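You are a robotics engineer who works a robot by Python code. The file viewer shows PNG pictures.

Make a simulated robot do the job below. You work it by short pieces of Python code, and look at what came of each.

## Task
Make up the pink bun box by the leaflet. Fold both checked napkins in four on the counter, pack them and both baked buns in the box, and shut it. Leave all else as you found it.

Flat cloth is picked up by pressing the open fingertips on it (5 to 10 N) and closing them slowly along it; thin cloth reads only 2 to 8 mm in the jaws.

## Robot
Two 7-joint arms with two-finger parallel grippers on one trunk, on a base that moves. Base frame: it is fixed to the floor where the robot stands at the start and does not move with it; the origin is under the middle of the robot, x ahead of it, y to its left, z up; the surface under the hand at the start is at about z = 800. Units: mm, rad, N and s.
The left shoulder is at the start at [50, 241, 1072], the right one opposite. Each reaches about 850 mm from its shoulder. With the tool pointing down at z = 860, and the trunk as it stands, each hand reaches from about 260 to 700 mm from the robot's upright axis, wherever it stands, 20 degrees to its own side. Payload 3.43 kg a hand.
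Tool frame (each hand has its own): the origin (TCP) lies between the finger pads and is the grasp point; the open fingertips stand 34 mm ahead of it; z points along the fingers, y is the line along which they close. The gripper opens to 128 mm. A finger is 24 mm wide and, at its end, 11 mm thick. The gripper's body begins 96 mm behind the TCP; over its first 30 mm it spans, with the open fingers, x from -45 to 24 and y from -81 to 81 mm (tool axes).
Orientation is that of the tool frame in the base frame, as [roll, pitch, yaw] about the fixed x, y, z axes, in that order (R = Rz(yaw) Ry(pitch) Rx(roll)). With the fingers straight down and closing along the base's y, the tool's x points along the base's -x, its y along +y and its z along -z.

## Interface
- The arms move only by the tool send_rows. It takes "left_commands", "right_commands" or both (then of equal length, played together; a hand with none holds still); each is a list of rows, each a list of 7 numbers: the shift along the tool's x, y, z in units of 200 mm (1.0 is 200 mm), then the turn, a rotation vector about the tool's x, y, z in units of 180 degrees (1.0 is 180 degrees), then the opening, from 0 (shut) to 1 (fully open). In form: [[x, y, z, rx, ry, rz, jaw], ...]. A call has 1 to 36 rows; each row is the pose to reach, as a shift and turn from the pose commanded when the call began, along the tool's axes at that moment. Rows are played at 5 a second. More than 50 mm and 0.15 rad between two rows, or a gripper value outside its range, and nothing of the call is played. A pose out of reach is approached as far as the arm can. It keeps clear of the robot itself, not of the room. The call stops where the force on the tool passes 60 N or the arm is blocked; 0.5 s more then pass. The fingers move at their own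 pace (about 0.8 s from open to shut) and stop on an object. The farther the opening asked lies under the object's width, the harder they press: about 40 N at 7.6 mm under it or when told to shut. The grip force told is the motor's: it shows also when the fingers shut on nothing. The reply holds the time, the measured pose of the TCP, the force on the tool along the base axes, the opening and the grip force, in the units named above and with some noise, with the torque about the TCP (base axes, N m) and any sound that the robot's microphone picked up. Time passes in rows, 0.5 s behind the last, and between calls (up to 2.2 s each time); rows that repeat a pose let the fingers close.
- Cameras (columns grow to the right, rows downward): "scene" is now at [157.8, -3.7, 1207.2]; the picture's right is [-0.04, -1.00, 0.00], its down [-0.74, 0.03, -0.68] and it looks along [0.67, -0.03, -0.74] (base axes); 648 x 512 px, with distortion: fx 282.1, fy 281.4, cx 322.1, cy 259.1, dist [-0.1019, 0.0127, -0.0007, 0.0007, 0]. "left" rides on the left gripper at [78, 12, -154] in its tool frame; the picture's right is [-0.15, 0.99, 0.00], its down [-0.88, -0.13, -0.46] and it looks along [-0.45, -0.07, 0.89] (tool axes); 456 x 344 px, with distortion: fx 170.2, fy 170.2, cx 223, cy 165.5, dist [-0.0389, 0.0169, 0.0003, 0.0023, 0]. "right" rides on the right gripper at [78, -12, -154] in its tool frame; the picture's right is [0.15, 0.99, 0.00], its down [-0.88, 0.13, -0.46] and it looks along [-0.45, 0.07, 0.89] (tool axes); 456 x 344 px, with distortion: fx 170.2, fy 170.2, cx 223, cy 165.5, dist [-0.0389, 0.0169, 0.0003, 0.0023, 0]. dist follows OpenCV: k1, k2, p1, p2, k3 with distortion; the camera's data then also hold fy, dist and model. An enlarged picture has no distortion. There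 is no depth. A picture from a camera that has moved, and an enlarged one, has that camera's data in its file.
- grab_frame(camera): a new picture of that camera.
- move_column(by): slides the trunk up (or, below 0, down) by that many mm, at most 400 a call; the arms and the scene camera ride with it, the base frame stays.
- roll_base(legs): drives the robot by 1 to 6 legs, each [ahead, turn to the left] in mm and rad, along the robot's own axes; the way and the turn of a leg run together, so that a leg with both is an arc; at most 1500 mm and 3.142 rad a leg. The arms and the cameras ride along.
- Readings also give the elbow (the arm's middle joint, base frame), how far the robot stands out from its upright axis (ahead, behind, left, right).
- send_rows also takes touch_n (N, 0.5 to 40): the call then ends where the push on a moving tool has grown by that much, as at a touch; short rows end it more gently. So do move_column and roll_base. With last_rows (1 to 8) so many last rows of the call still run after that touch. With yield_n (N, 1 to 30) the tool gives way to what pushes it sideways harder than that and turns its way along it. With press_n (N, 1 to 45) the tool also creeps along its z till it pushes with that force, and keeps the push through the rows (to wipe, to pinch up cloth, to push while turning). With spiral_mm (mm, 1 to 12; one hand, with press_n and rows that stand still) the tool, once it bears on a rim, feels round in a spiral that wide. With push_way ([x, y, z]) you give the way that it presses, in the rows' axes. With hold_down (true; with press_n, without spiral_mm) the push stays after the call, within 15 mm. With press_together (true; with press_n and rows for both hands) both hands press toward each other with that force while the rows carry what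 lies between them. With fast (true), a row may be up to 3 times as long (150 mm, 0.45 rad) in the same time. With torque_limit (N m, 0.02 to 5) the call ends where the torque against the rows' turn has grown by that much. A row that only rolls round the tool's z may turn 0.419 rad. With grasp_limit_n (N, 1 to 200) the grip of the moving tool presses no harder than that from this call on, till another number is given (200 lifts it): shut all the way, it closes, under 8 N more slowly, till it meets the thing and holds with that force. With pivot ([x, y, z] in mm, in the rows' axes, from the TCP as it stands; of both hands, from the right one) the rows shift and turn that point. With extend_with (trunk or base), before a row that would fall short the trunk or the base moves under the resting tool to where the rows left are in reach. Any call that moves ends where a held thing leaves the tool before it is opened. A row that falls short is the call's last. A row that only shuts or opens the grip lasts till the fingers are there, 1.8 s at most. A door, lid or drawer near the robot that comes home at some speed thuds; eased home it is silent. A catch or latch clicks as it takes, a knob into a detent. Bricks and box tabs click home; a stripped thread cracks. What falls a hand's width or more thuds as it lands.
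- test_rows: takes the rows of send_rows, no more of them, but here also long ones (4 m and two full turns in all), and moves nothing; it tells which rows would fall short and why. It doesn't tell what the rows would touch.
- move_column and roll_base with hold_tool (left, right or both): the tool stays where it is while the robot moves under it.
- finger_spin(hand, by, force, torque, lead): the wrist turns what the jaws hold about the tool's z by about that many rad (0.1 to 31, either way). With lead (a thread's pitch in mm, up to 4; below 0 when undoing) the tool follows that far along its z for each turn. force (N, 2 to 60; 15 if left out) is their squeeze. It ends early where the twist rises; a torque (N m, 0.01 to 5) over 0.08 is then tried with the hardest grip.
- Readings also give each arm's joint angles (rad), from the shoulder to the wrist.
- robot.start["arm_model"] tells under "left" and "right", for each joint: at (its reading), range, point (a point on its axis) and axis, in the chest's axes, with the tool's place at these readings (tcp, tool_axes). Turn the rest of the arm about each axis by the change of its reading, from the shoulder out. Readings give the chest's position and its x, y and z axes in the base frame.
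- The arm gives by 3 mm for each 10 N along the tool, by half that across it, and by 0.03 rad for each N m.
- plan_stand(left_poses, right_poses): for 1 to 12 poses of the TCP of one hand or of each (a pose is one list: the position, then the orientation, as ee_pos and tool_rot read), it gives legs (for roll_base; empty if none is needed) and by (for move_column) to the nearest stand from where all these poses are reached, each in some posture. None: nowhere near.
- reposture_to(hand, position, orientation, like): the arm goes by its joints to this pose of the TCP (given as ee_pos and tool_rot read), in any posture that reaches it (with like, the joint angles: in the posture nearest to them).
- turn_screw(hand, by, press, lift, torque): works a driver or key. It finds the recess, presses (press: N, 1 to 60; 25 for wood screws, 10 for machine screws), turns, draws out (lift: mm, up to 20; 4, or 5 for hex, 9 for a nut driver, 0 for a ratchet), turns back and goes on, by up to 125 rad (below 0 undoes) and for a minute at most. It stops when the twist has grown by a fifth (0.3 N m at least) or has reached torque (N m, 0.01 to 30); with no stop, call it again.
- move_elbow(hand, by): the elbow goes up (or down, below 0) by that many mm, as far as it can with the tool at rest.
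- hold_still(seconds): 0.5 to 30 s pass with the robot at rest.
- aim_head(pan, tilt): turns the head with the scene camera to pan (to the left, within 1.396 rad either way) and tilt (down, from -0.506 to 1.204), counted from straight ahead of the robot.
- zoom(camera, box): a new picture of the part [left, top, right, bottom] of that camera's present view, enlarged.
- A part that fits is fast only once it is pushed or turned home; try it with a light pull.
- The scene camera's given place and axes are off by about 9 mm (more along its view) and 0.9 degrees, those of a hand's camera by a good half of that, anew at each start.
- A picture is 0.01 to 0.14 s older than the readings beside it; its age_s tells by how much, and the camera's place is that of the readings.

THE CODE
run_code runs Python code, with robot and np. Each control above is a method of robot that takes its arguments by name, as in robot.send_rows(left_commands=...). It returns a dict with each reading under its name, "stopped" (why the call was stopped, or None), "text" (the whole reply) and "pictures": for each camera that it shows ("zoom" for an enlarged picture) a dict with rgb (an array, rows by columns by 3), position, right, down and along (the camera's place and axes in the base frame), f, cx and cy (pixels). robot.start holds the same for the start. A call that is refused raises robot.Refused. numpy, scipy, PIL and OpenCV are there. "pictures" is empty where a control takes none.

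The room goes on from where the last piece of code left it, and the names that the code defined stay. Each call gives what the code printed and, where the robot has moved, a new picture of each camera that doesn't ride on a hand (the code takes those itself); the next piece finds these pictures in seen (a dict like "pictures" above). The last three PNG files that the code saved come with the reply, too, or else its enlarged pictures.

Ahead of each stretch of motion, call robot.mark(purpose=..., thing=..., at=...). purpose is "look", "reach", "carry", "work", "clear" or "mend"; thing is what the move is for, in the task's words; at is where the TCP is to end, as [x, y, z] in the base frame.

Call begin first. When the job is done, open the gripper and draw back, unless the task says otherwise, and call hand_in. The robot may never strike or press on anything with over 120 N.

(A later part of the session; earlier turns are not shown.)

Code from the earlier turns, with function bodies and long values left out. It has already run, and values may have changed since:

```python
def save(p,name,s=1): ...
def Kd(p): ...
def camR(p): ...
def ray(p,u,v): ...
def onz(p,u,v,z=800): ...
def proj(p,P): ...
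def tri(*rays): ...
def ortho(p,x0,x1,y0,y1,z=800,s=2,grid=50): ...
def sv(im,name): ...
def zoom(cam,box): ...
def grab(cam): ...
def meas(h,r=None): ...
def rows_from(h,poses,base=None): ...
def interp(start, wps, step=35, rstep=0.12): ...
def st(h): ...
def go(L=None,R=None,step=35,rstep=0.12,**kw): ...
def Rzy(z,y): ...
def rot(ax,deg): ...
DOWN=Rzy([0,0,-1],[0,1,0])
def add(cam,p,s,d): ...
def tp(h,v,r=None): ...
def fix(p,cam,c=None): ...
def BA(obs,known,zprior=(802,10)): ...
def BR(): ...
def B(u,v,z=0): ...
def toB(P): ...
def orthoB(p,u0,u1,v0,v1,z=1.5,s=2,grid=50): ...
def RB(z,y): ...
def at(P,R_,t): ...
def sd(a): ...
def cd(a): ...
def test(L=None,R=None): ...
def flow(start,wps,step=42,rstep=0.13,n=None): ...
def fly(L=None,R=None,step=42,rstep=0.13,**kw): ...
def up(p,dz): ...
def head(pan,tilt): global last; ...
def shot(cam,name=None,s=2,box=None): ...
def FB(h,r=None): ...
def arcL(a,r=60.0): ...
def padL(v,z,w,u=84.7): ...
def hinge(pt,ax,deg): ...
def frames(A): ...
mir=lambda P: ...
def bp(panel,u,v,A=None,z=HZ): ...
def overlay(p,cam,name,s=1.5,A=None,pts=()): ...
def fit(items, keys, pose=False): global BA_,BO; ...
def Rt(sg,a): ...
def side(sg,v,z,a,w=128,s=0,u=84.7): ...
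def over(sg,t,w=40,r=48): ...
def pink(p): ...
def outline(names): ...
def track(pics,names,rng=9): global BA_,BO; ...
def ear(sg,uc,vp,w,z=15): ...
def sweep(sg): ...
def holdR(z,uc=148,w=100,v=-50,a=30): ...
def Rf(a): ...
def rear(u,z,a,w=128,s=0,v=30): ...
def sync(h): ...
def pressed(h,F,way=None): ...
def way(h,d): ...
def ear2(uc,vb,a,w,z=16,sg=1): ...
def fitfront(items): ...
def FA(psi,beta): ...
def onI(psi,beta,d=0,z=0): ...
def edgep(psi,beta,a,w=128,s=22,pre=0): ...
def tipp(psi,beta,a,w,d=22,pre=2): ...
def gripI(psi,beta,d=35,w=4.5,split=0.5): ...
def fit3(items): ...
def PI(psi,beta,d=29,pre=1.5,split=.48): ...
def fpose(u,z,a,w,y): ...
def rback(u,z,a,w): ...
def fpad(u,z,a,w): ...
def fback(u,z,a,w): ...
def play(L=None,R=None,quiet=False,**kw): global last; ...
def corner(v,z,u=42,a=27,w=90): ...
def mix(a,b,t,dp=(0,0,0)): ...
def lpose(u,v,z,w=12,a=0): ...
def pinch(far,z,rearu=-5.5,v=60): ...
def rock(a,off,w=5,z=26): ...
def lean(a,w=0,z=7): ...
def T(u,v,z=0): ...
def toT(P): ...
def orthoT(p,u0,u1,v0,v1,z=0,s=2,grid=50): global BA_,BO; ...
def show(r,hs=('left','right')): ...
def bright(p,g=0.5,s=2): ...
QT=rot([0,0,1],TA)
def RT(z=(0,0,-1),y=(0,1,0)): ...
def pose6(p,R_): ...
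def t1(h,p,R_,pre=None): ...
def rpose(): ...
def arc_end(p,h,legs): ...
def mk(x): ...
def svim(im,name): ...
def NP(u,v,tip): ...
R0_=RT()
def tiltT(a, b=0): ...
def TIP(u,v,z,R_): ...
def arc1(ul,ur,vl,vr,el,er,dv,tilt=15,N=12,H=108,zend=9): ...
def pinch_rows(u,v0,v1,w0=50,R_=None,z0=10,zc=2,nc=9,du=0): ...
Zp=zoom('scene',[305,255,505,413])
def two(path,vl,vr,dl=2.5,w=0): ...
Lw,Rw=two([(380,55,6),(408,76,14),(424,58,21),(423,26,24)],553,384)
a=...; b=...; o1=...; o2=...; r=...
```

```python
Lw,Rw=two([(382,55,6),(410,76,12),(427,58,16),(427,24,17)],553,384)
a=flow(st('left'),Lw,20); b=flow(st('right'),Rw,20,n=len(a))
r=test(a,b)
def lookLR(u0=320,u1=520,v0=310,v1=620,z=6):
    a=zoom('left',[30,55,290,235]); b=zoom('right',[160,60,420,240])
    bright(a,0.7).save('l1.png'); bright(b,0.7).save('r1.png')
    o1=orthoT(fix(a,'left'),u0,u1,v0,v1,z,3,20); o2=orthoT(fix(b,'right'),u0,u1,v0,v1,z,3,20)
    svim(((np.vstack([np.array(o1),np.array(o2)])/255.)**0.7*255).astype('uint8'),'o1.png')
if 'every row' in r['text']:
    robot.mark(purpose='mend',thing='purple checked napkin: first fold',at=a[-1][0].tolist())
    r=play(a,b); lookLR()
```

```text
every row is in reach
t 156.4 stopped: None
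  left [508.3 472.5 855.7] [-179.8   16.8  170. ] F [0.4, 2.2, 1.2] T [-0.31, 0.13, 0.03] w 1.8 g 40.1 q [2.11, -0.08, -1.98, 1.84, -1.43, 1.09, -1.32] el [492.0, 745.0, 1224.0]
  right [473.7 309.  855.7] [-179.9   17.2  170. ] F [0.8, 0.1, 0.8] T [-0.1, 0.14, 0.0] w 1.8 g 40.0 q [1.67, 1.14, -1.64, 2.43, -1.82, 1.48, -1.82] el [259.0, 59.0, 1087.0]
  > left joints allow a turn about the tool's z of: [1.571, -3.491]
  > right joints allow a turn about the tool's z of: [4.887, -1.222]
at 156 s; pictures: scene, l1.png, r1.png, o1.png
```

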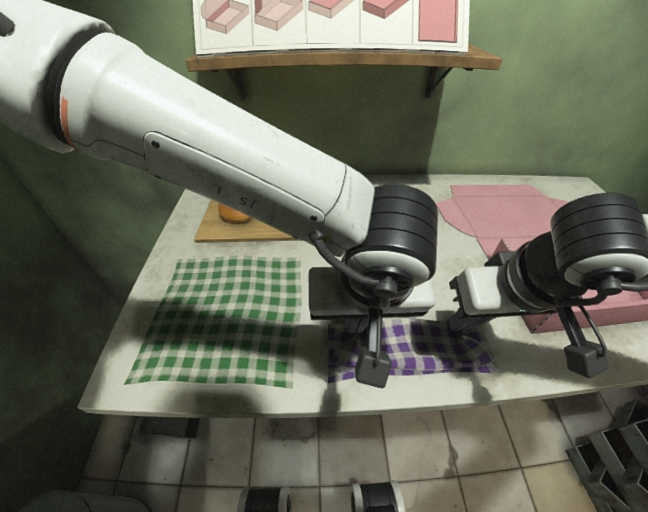

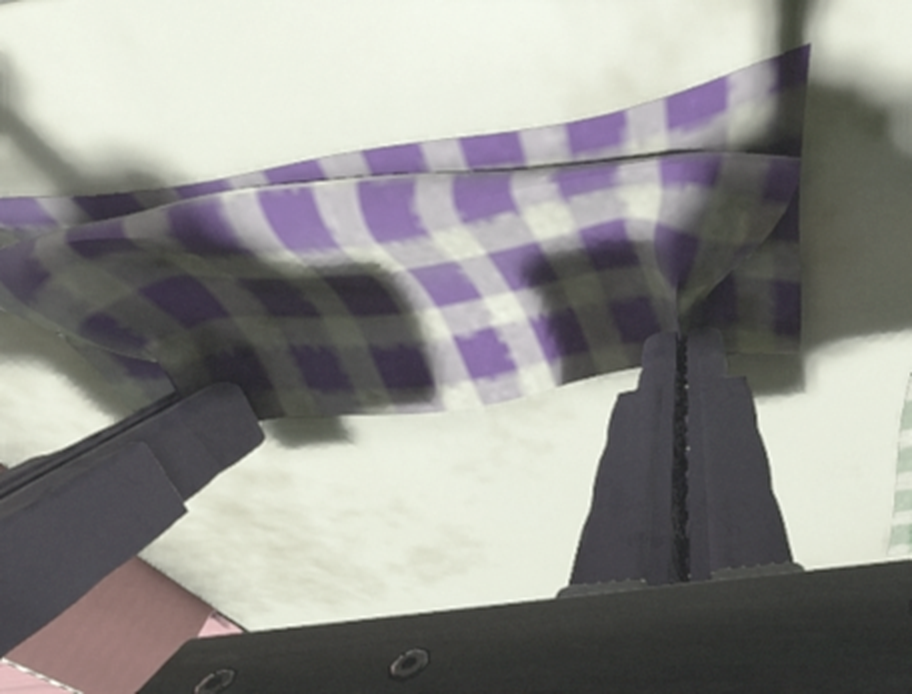

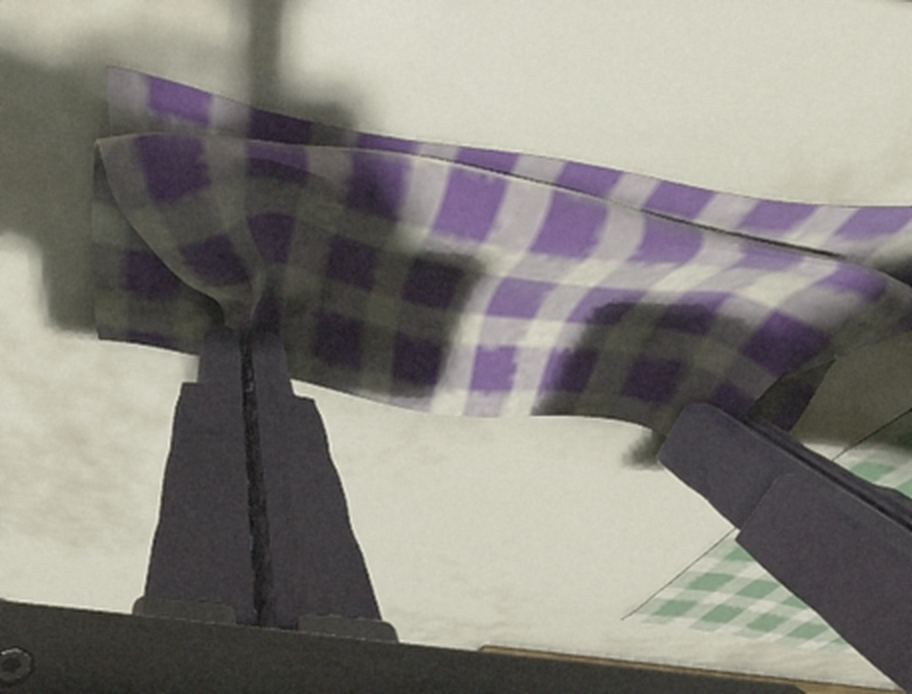

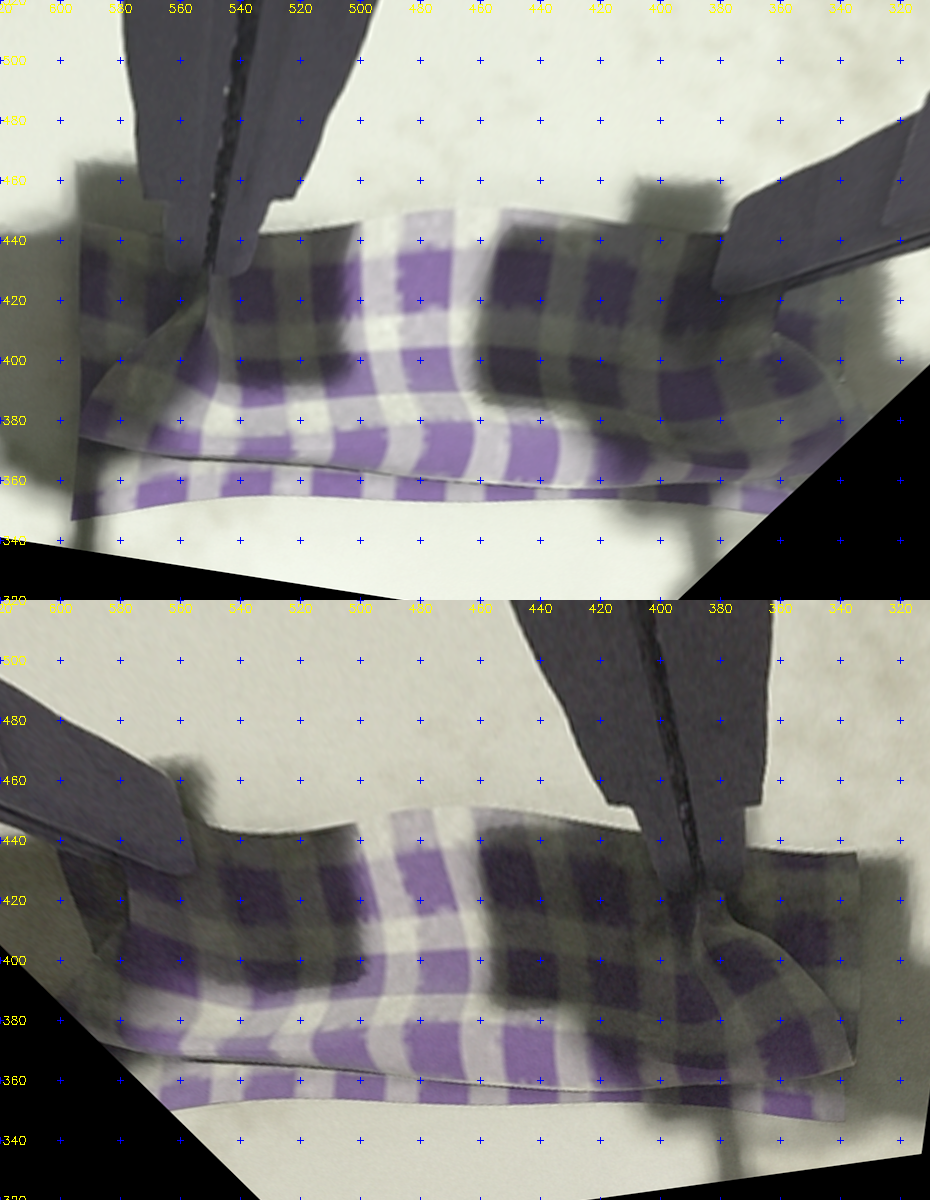

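```python
Rf_=fix(grab('right'),'right'); Lf_=fix(grab('left'),'left'); Sf_=fix(grab('scene'),'scene')
def boxat(p,P,hw,asp=344/456):
    x,y=proj(p,P)[0]; H,W=p['rgb'].shape[:2]
    x=min(max(x,hw),W-hw); y=min(max(y,hw*asp),H-hw*asp)
    return [int(x-hw),int(y-hw*asp),int(x+hw),int(y+hw*asp)]
bright(zoom('right',boxat(Rf_,T(405,595,8),50)),0.55).save('r1.png')
bright(zoom('left',boxat(Lf_,T(405,338,8),50)),0.55).save('l1.png')
bright(zoom('scene',boxat(Sf_,T(400,350,8),50)),0.55,1).save('z.png')
```

```text
at 156 s; pictures: r1.png, l1.png, z.png
```

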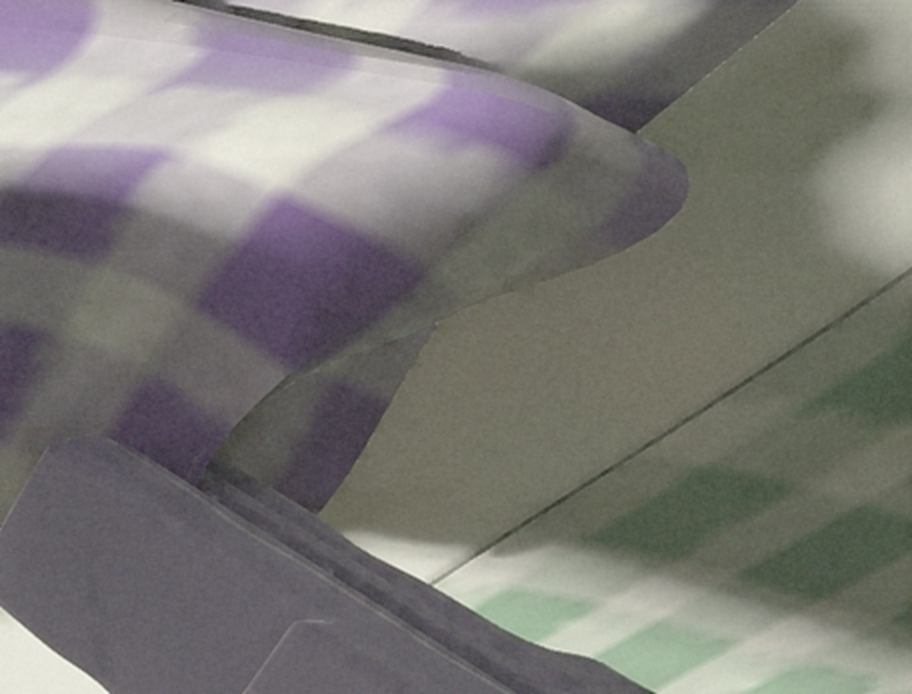

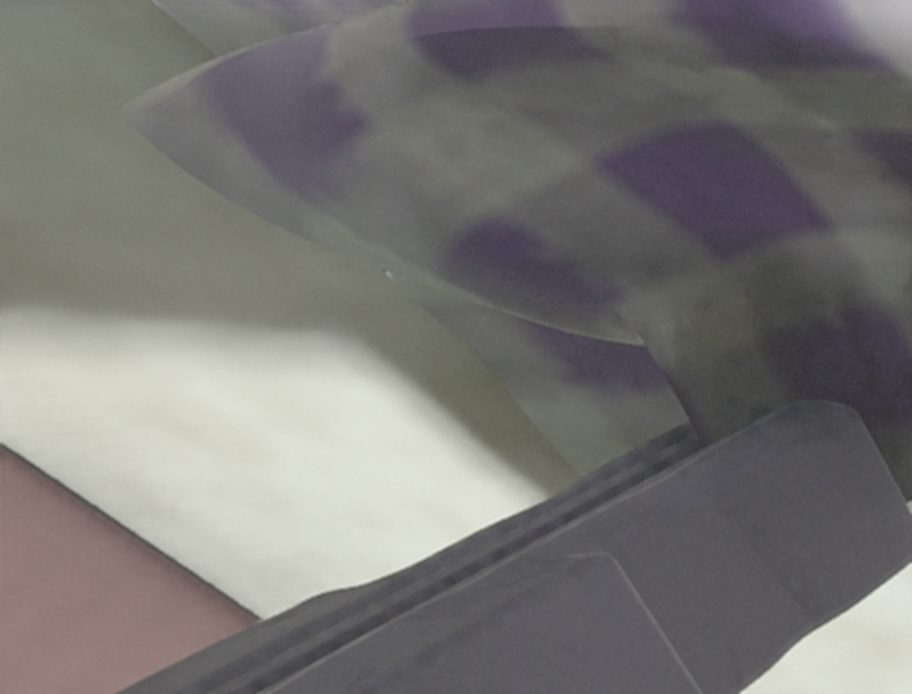

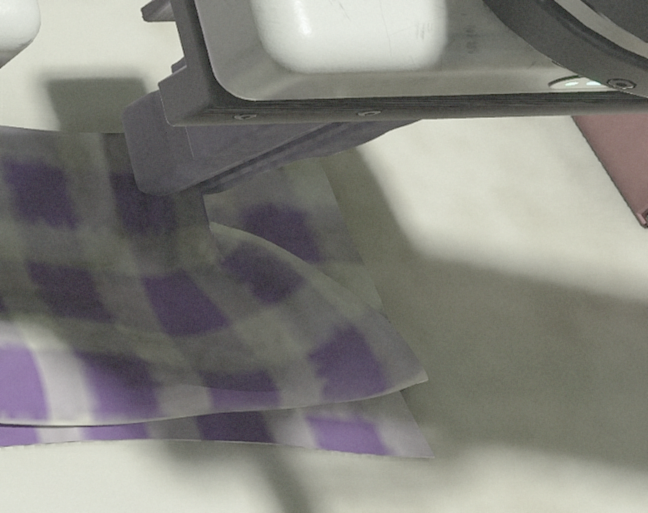

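```python
Lw,Rw=two([(440,90,12,0,0),(490,122,7,0,-2),(550,92,2,0,-4),(590,38,0,0,-5),(604,5,0,0,-5)],553,384,dl=2)
a=flow(st('left'),Lw,32); b=flow(st('right'),Rw,32,n=len(a))
r=test(a,b)
RL=QT@rot([0,0,1],90)@DOWN; RR=QT@rot([0,0,1],-90)@DOWN
for d in (240,232,220,205,190):
    rr=robot.test_rows(left_commands=rows_from('left',[(NP(570,575,40),R0_,40),(NP(577,462+d/2,3),RL,40),(NP(395,462+d/2,3),RL,40)]),right_commands=rows_from('right',[(NP(570,345,40),R0_,40),(NP(577,462-d/2,3),RR,40),(NP(395,462-d/2,3),RR,40)])); print(d,rr['text'][:260])
```

```text
left hand would fall short: row 11 (row 11: the arm would meet the robot's body; short by 13.0 mm and 0.0 rad; no clear posture reaches the last pose from here; it does with the base 100.0 mm ahead and 0.0 to the left; it does with the tool turned by [-0.052, -0.262, 0.0] rad about the base axes; with extend_with the robot looks for a place from which the rows are in reach)
240 every row is in reach
232 every row is in reach
220 every row is in reach
205 every row is in reach
190 every row is in reach
at 156 s; pictures: scene
```

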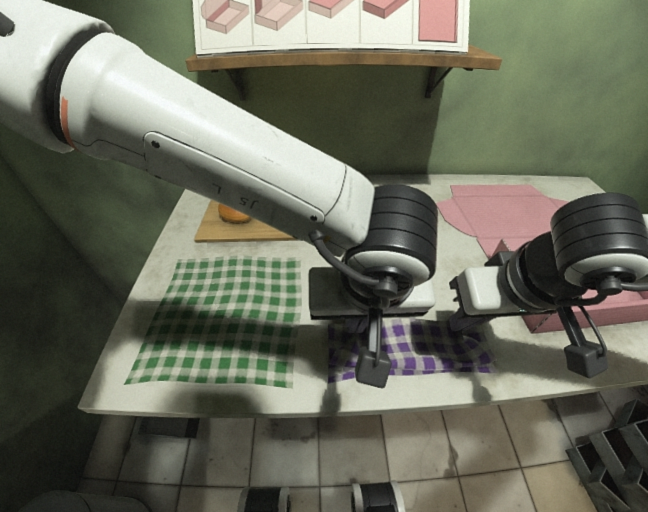

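```python
def two(path,vl,vr,dl=2.5,w=0):
    L=[];R=[]
    for q in path:
        u,z,tl=q[:3]; ww=q[3] if len(q)>3 else w; dv=q[4] if len(q)>4 else 0
        R_=tiltT(tl); L.append((TIP(u+dl,vl+dv,z,R_),R_,ww)); R.append((TIP(u-dl,vr+dv,z,R_),R_,ww))
    return L,R
Lw,Rw=two([(440,90,12,0,0),(490,122,7,0,-1),(550,92,2,0,-2),(590,38,0,0,-3),(604,4,0,0,-4)],554,383,dl=2)
a=flow(st('left'),Lw,32); b=flow(st('right'),Rw,32,n=len(a))
r=test(a,b)
if 'every row' in r['text']:
    robot.mark(purpose='mend',thing='purple checked napkin: lay it flat again',at=a[-1][0].tolist())
    r=play(a,b)
    Zp=zoom('scene',[305,235,505,393]); svim(orthoT(fix(Zp,'scene'),320,640,300,630,1,3,50),'o1.png'); save(Zp,'z.png',2)
```

```text
every row is in reach
t 159.8 stopped: None
  left [690.8 437.6 836.2] [-179.9    0.1  169.8] F [1.0, 0.4, 1.5] T [-0.07, 0.23, 0.11] w 1.8 g 40.1 q [1.6, -0.3, -1.69, 0.5, -1.44, 1.53, -2.36] el [502.0, 672.0, 1081.0]
  right [657.6 270.9 837. ] [-179.8    0.   170. ] F [-0.4, 0.3, -0.5] T [-0.07, -0.07, 0.02] w 1.8 g 40.3 q [1.6, 0.65, -1.62, 1.32, -1.54, 1.54, -2.45] el [387.0, 142.0, 1081.0]
  > left joints allow a turn about the tool's z of: [0.0, 0.0]
  > right joints allow a turn about the tool's z of: [5.411, -0.524]
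at 160 s; pictures: scene, o1.png, z.png
```

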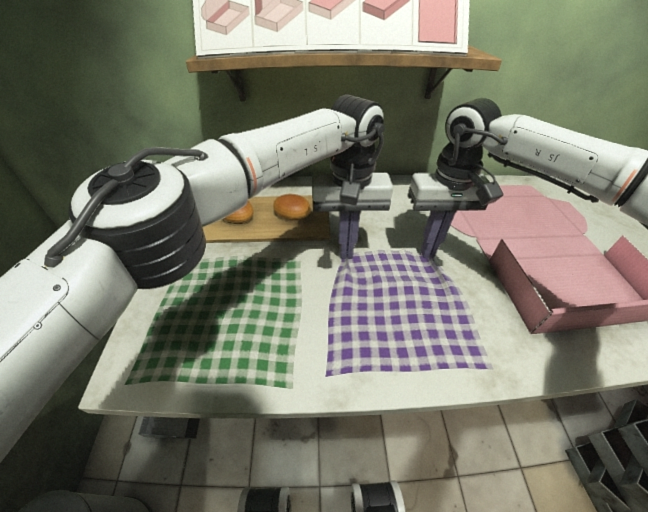

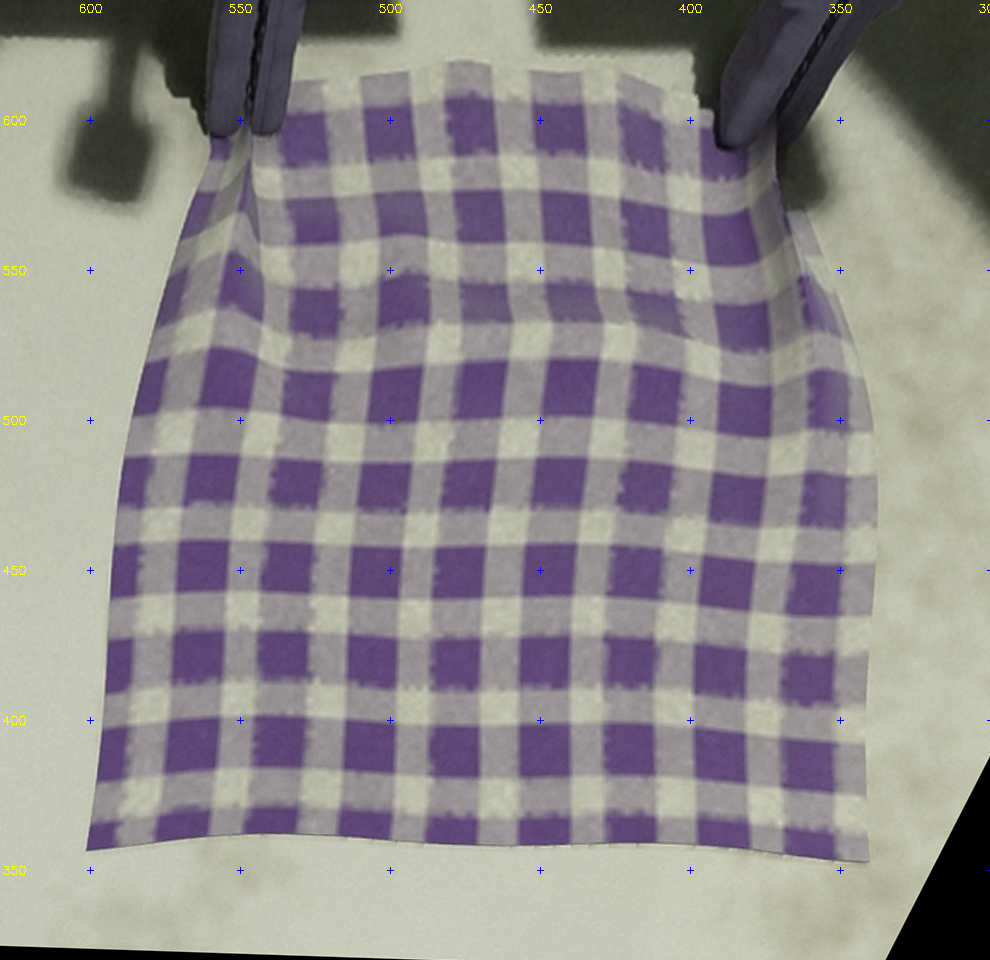

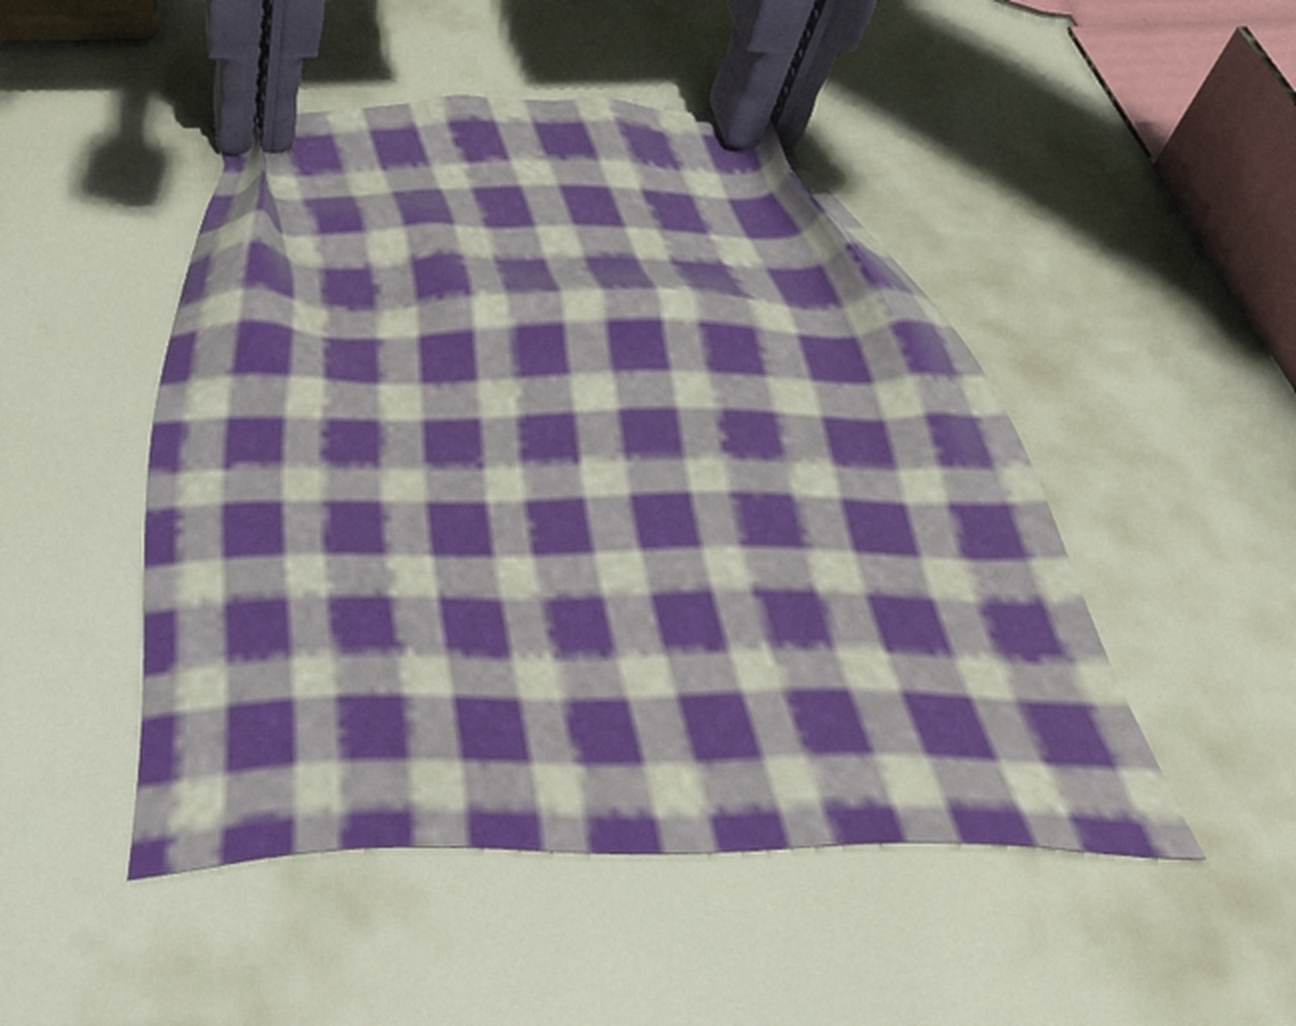

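```python
def unp(u,v0,dv,w=40,n=6):
    rows=[(NP(u,v0,2),R0_,0)]*3
    for i in range(1,n+1): rows.append((NP(u,v0+dv*i/n,2),R0_,2+(w-2)*i/n))
    return rows+[rows[-1]]
robot.mark(purpose='mend',thing='purple checked napkin: spread its corners',at=NP(606,571,1).tolist())
play(unp(606,550,21),unp(602,379,-21),press_n=5)
Lw=[(NP(605,573,14),R0_,40),(NP(594,590,30),QT@rot([0,0,1],45)@DOWN,45),(NP(582,580,12),RL,50)]
Rw=[(NP(601,356,14),R0_,40),(NP(590,338,30),QT@rot([0,0,1],-45)@DOWN,45),(NP(578,348,12),RR,50)]
a=flow(st('left'),Lw,25,0.14); b=flow(st('right'),Rw,25,0.14,n=len(a))
r=test(a,b)
if 'every row' in r['text']:
    robot.mark(purpose='reach',thing='purple checked napkin, far corners',at=a[-1][0].tolist())
    r=play(a,b)
    Zp=zoom('scene',[305,235,505,393]); svim(orthoT(fix(Zp,'scene'),320,640,300,630,1,3,50),'o1.png')
    Lq_=shot('left','l1.png',2); Rq_=shot('right','r1.png',2)
```

```text
t 162.2 stopped: None
  left [693.7 457.5 835.5] [-179.6    0.2  169.9] F [1.2, -1.8, 4.8] T [-0.14, 0.2, -0.01] w 40.3 g 0.1 q [1.61, -0.2, -1.69, 0.66, -1.45, 1.52, -2.31] el [517.0, 702.0, 1083.0]
  right [654.9 252.3 835.4] [179.7   0.3 170.1] F [1.5, 6.5, 3.9] T [-0.53, 0.36, -0.17] w 39.8 g 0.1 q [1.59, 0.69, -1.62, 1.32, -1.54, 1.53, -2.5] el [378.0, 133.0, 1079.0]
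  > left joints allow a turn about the tool's z of: [0.698, -5.236]
  > right joints allow a turn about the tool's z of: [5.411, -0.349]
every row is in reach
t 165.4 stopped: None
  left [673.2 472.9 844.4] [179.6   0.  -99.8] F [0.7, 1.8, 2.3] T [-0.35, 0.14, 0.11] w 50.4 g 0.1 q [1.66, -0.09, -1.72, 0.9, -1.4, 1.51, -0.61] el [529.0, 735.0, 1098.0]
  right [628.3 241.9 842.9] [-179.8    0.4   79.9] F [0.8, 0.0, 2.5] T [0.04, 0.09, 0.02] w 50.2 g 0.1 q [1.62, 0.78, -1.64, 1.44, -1.53, 1.55, -0.88] el [358.0, 115.0, 1085.0]
  > left joints allow a turn about the tool's z of: [2.269, -3.665]
  > right joints allow a turn about the tool's z of: [3.84, -2.094]
at 165 s; pictures: scene, o1.png, l1.png, r1.png
```

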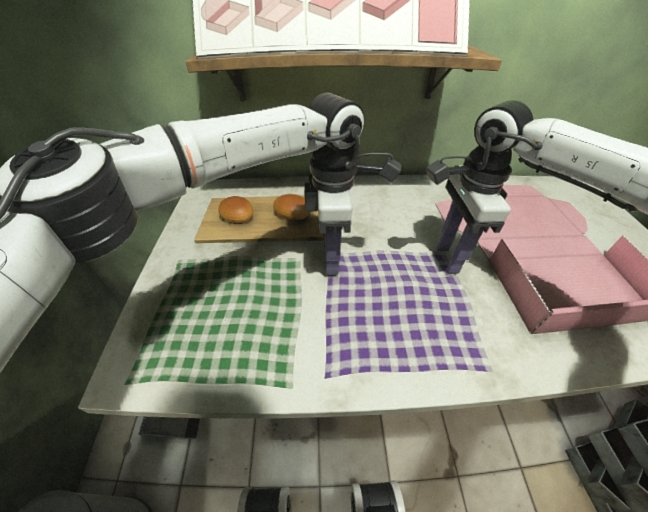

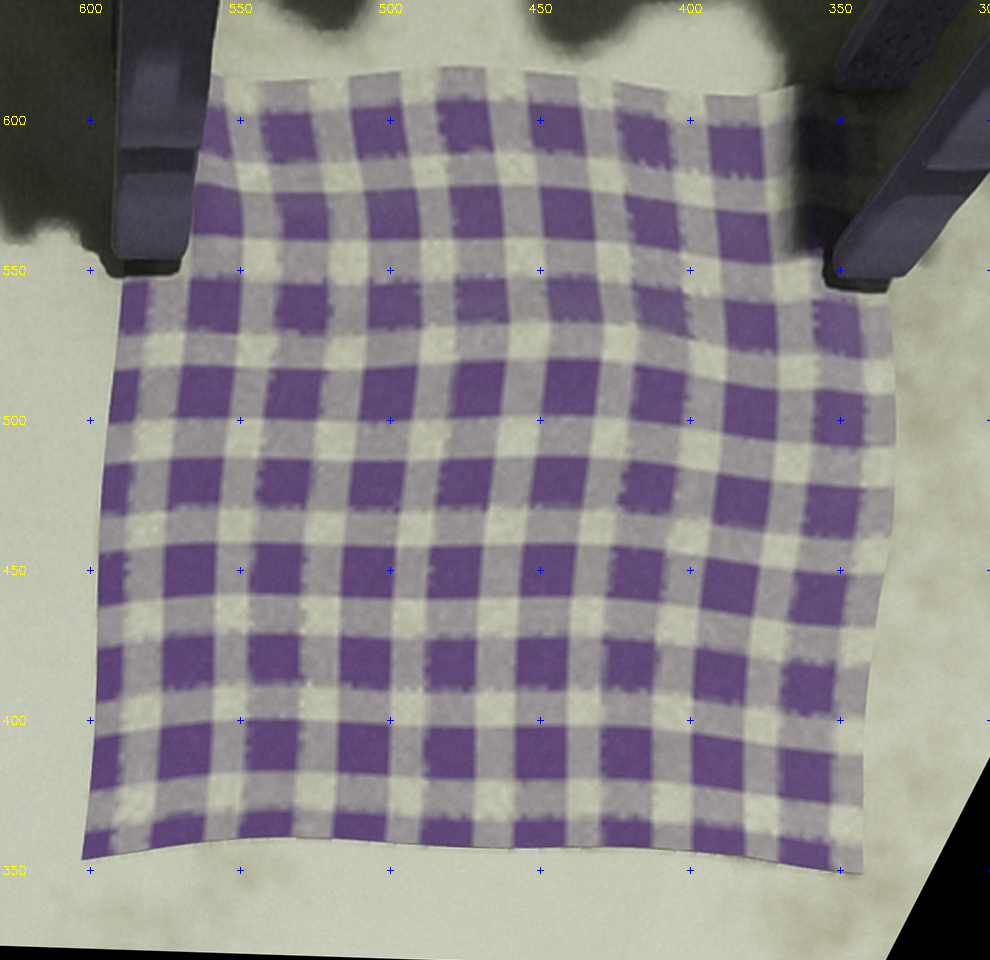

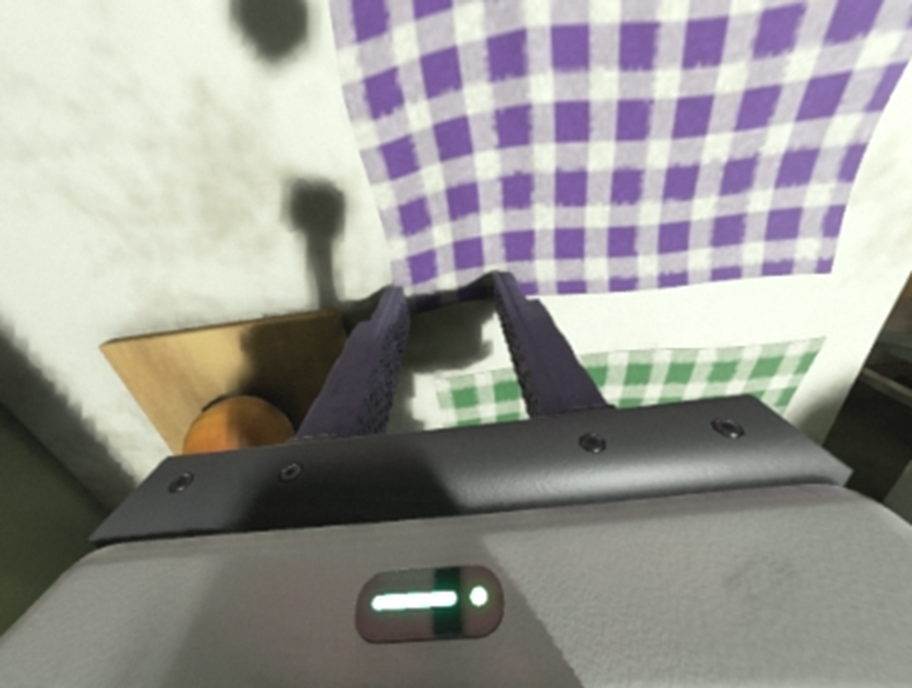

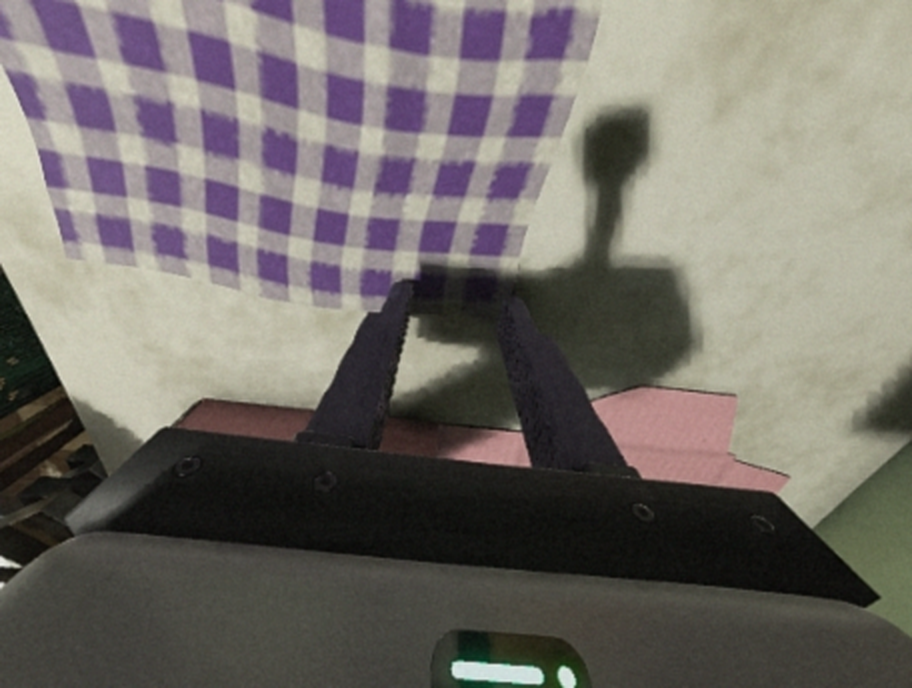

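```python
a=zoom('left',[170,90,290,180]); b=zoom('right',[170,90,290,180])
o1=orthoT(fix(a,'left'),540,640,520,620,1,5,10); o2=orthoT(fix(b,'right'),540,640,310,410,1,5,10)
svim(((np.hstack([np.array(o1),np.array(o2)])/255.)**0.6*255).astype('uint8'),'o1.png')
```

```text
at 165 s; pictures: o1.png
```

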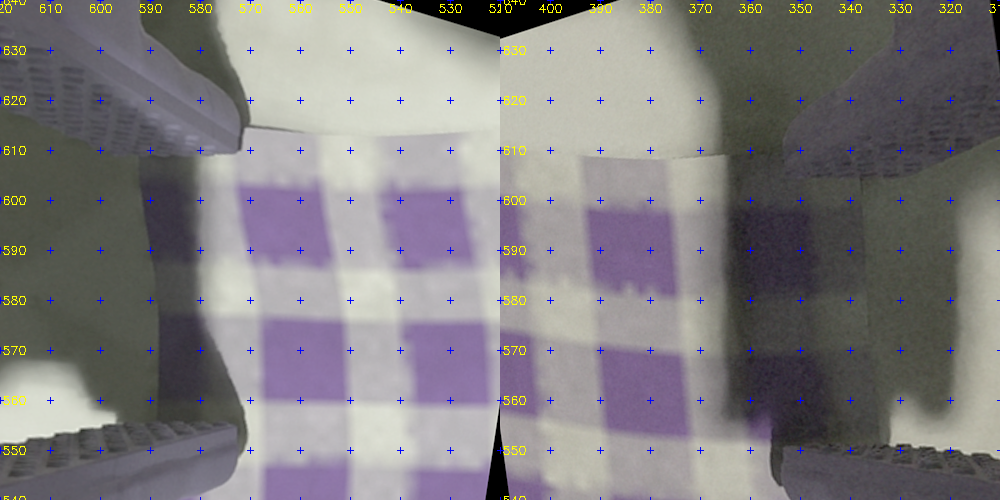

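```python
def pinchB(u,v,R_,d,w=40,w0=None,z0=12,zc=2,nc=8,mv=None):
    # d: unit (du,dv) toward the cloth's body; the inner finger stands still
    d=np.array(d,float); mv=w/2-1 if mv is None else mv
    rows=[(NP(u,v,(z0+zc)/2+1),R_,w),(NP(u,v,zc+1),R_,w)]+[(NP(u,v,zc),R_,w)]*4
    for i in range(1,nc+1):
        s=i/nc; rows.append((NP(u+d[0]*mv*s,v+d[1]*mv*s,zc),R_,w*(1-s)))
    return rows+[rows[-1]]*2
robot.mark(purpose='work',thing='purple checked napkin: pinch up its far edge',at=NP(569,578,1).tolist())
r=play(pinchB(588,578,RL,(-1,0)),pinchB(583,350,RR,(-1,0)),press_n=7)
Lq_=shot('left','l1.png',2,[130,40,330,190]); Rq_=shot('right','r1.png',2,[130,40,330,190]); Zp=zoom('scene',[305,235,505,393]); svim(orthoT(fix(Zp,'scene'),320,640,300,630,1,3,50),'o1.png')
```

```text
t 169.0 stopped: None
  left [661.4 473.2 835.4] [179.7  -0.1 -99.6] F [1.2, 1.2, 5.5] T [-0.22, 0.09, -0.03] w 1.8 g 40.5 q [1.64, -0.06, -1.72, 0.97, -1.42, 1.48, -0.56] el [531.0, 742.0, 1095.0]
  right [615.8 247.  835.3] [179.7   0.1  79.8] F [4.5, -0.2, 7.9] T [0.06, 0.6, -0.11] w 1.8 g 40.2 q [1.61, 0.81, -1.64, 1.52, -1.55, 1.53, -0.84] el [349.0, 108.0, 1082.0]
  > left joints allow a turn about the tool's z of: [2.443, -3.665]
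  > right joints allow a turn about the tool's z of: [3.84, -2.094]
  >> left_mean force: [1.4, 1.17, 7.41]
  >> right_mean force: [4.79, -0.04, 6.02]
at 169 s; pictures: scene, l1.png, r1.png, o1.png
```

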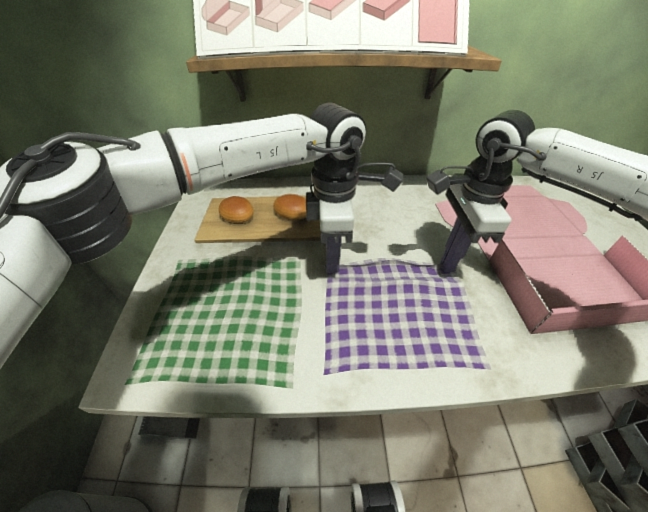

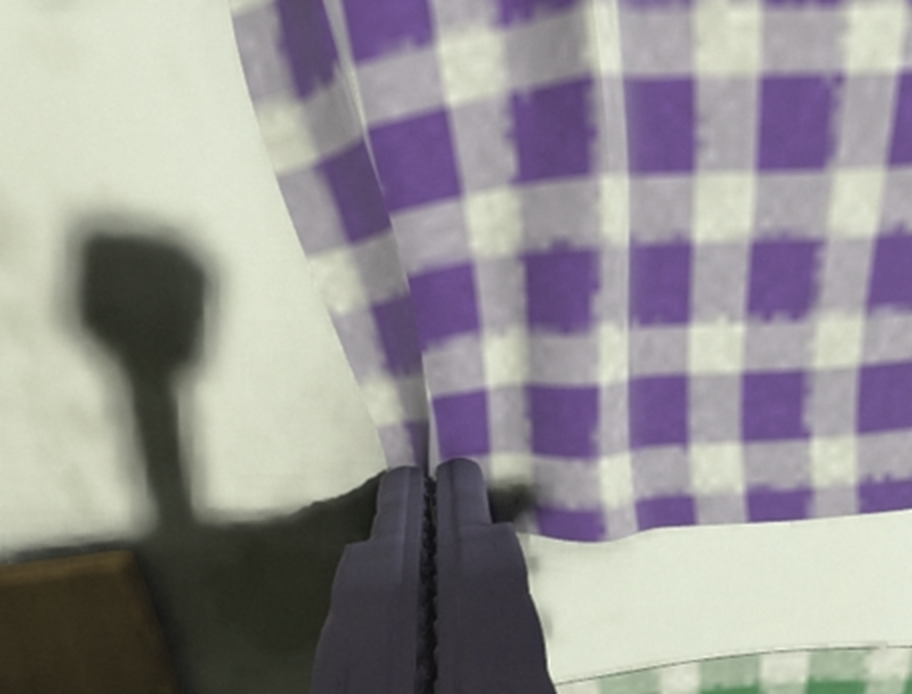

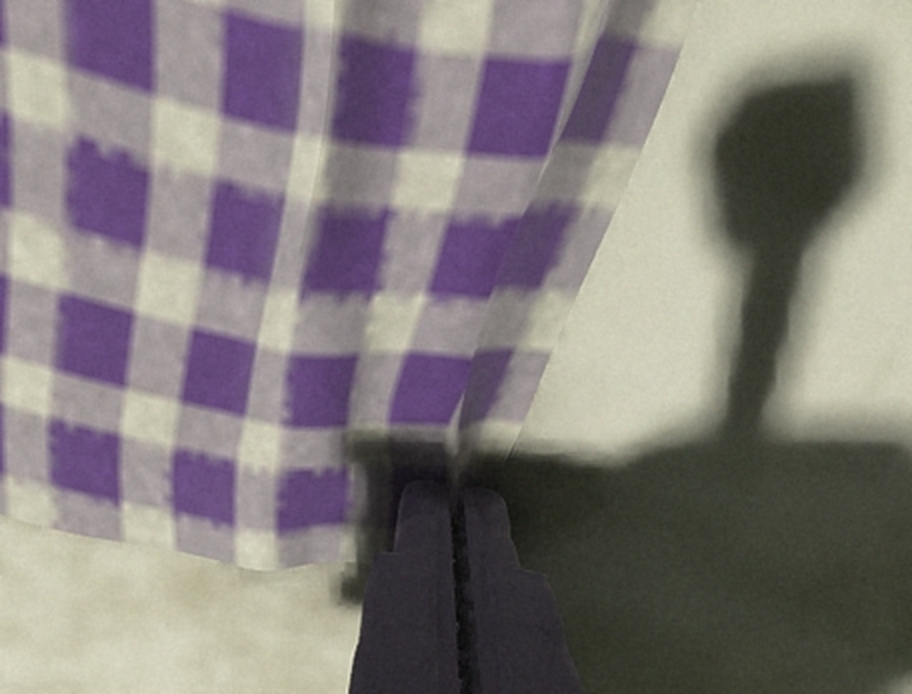

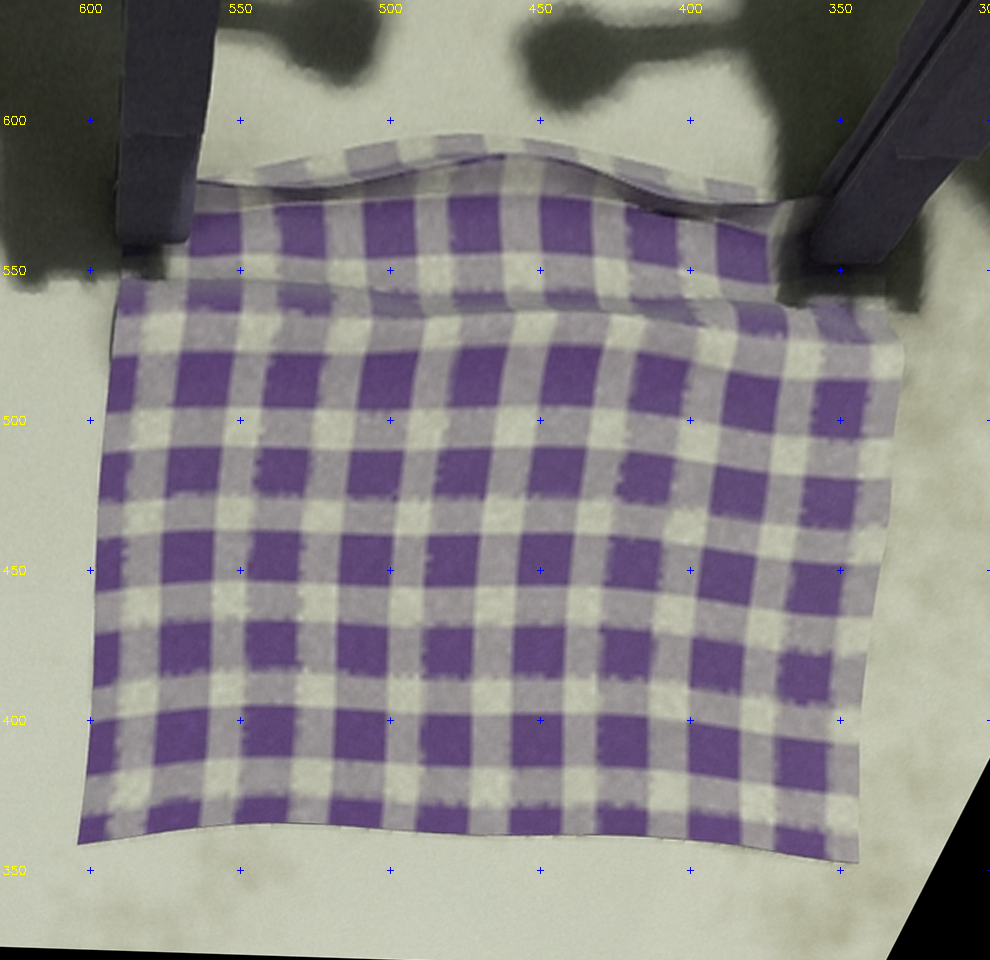

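```python
def arcB(c,v0,v1,Rm,r0,r=85,zend=5,N=12,d=(-1,0),cv=None):
    rows=[]
    for i in range(1,N+1):
        s=i/N; s=0.6*s+0.4*(0.5-0.5*np.cos(np.pi*s)); th=np.pi*s
        rr=r0+(r-r0)*min(1,s*4)
        x=-rr*np.cos(th); z=rr*np.sin(th)+2+(zend-2)*s
        rows.append((NP(c-x,v0+(v1-v0)*s,z),Rm,0))
    return rows
pressed('left',7); pressed('right',6)
a=arcB(488,578,587,RL,81,85); b=arcB(482.5,350,359,RR,81,85)
r=test(a,b)
if 'every row' in r['text']:
    robot.mark(purpose='work',thing='purple checked napkin: first fold',at=a[-1][0].tolist())
    r=play(a,b)
    Lq_=shot('left','l1.png',2); Rq_=shot('right','r1.png',2)
    o1=orthoT(fix(Lq_,'left'),330,530,320,630,3,3,20); o2=orthoT(fix(Rq_,'right'),330,530,320,630,3,3,20)
    svim(((np.vstack([np.array(o1),np.array(o2)])/255.)**0.7*255).astype('uint8'),'o1.png')
```

```text
every row is in reach
t 172.0 stopped: None
  left [495.7 509.4 838.9] [ 179.9    0.3 -100. ] F [0.1, 0.5, 2.3] T [-0.13, -0.08, 0.12] w 1.8 g 40.6 q [1.72, 0.14, -1.72, 1.78, -1.45, 1.42, 0.04] el [540.0, 803.0, 1118.0]
  right [451.3 285.  839.1] [-179.4    0.2   80.4] F [1.1, 0.5, 1.1] T [-0.08, 0.28, 0.09] w 1.8 g 39.9 q [1.64, 1.15, -1.64, 2.23, -1.55, 1.56, -0.48] el [257.0, 58.0, 1082.0]
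  > left joints allow a turn about the tool's z of: [2.967, -2.967]
  > right joints allow a turn about the tool's z of: [3.491, -2.443]
at 172 s; pictures: scene, l1.png, r1.png, o1.png
```

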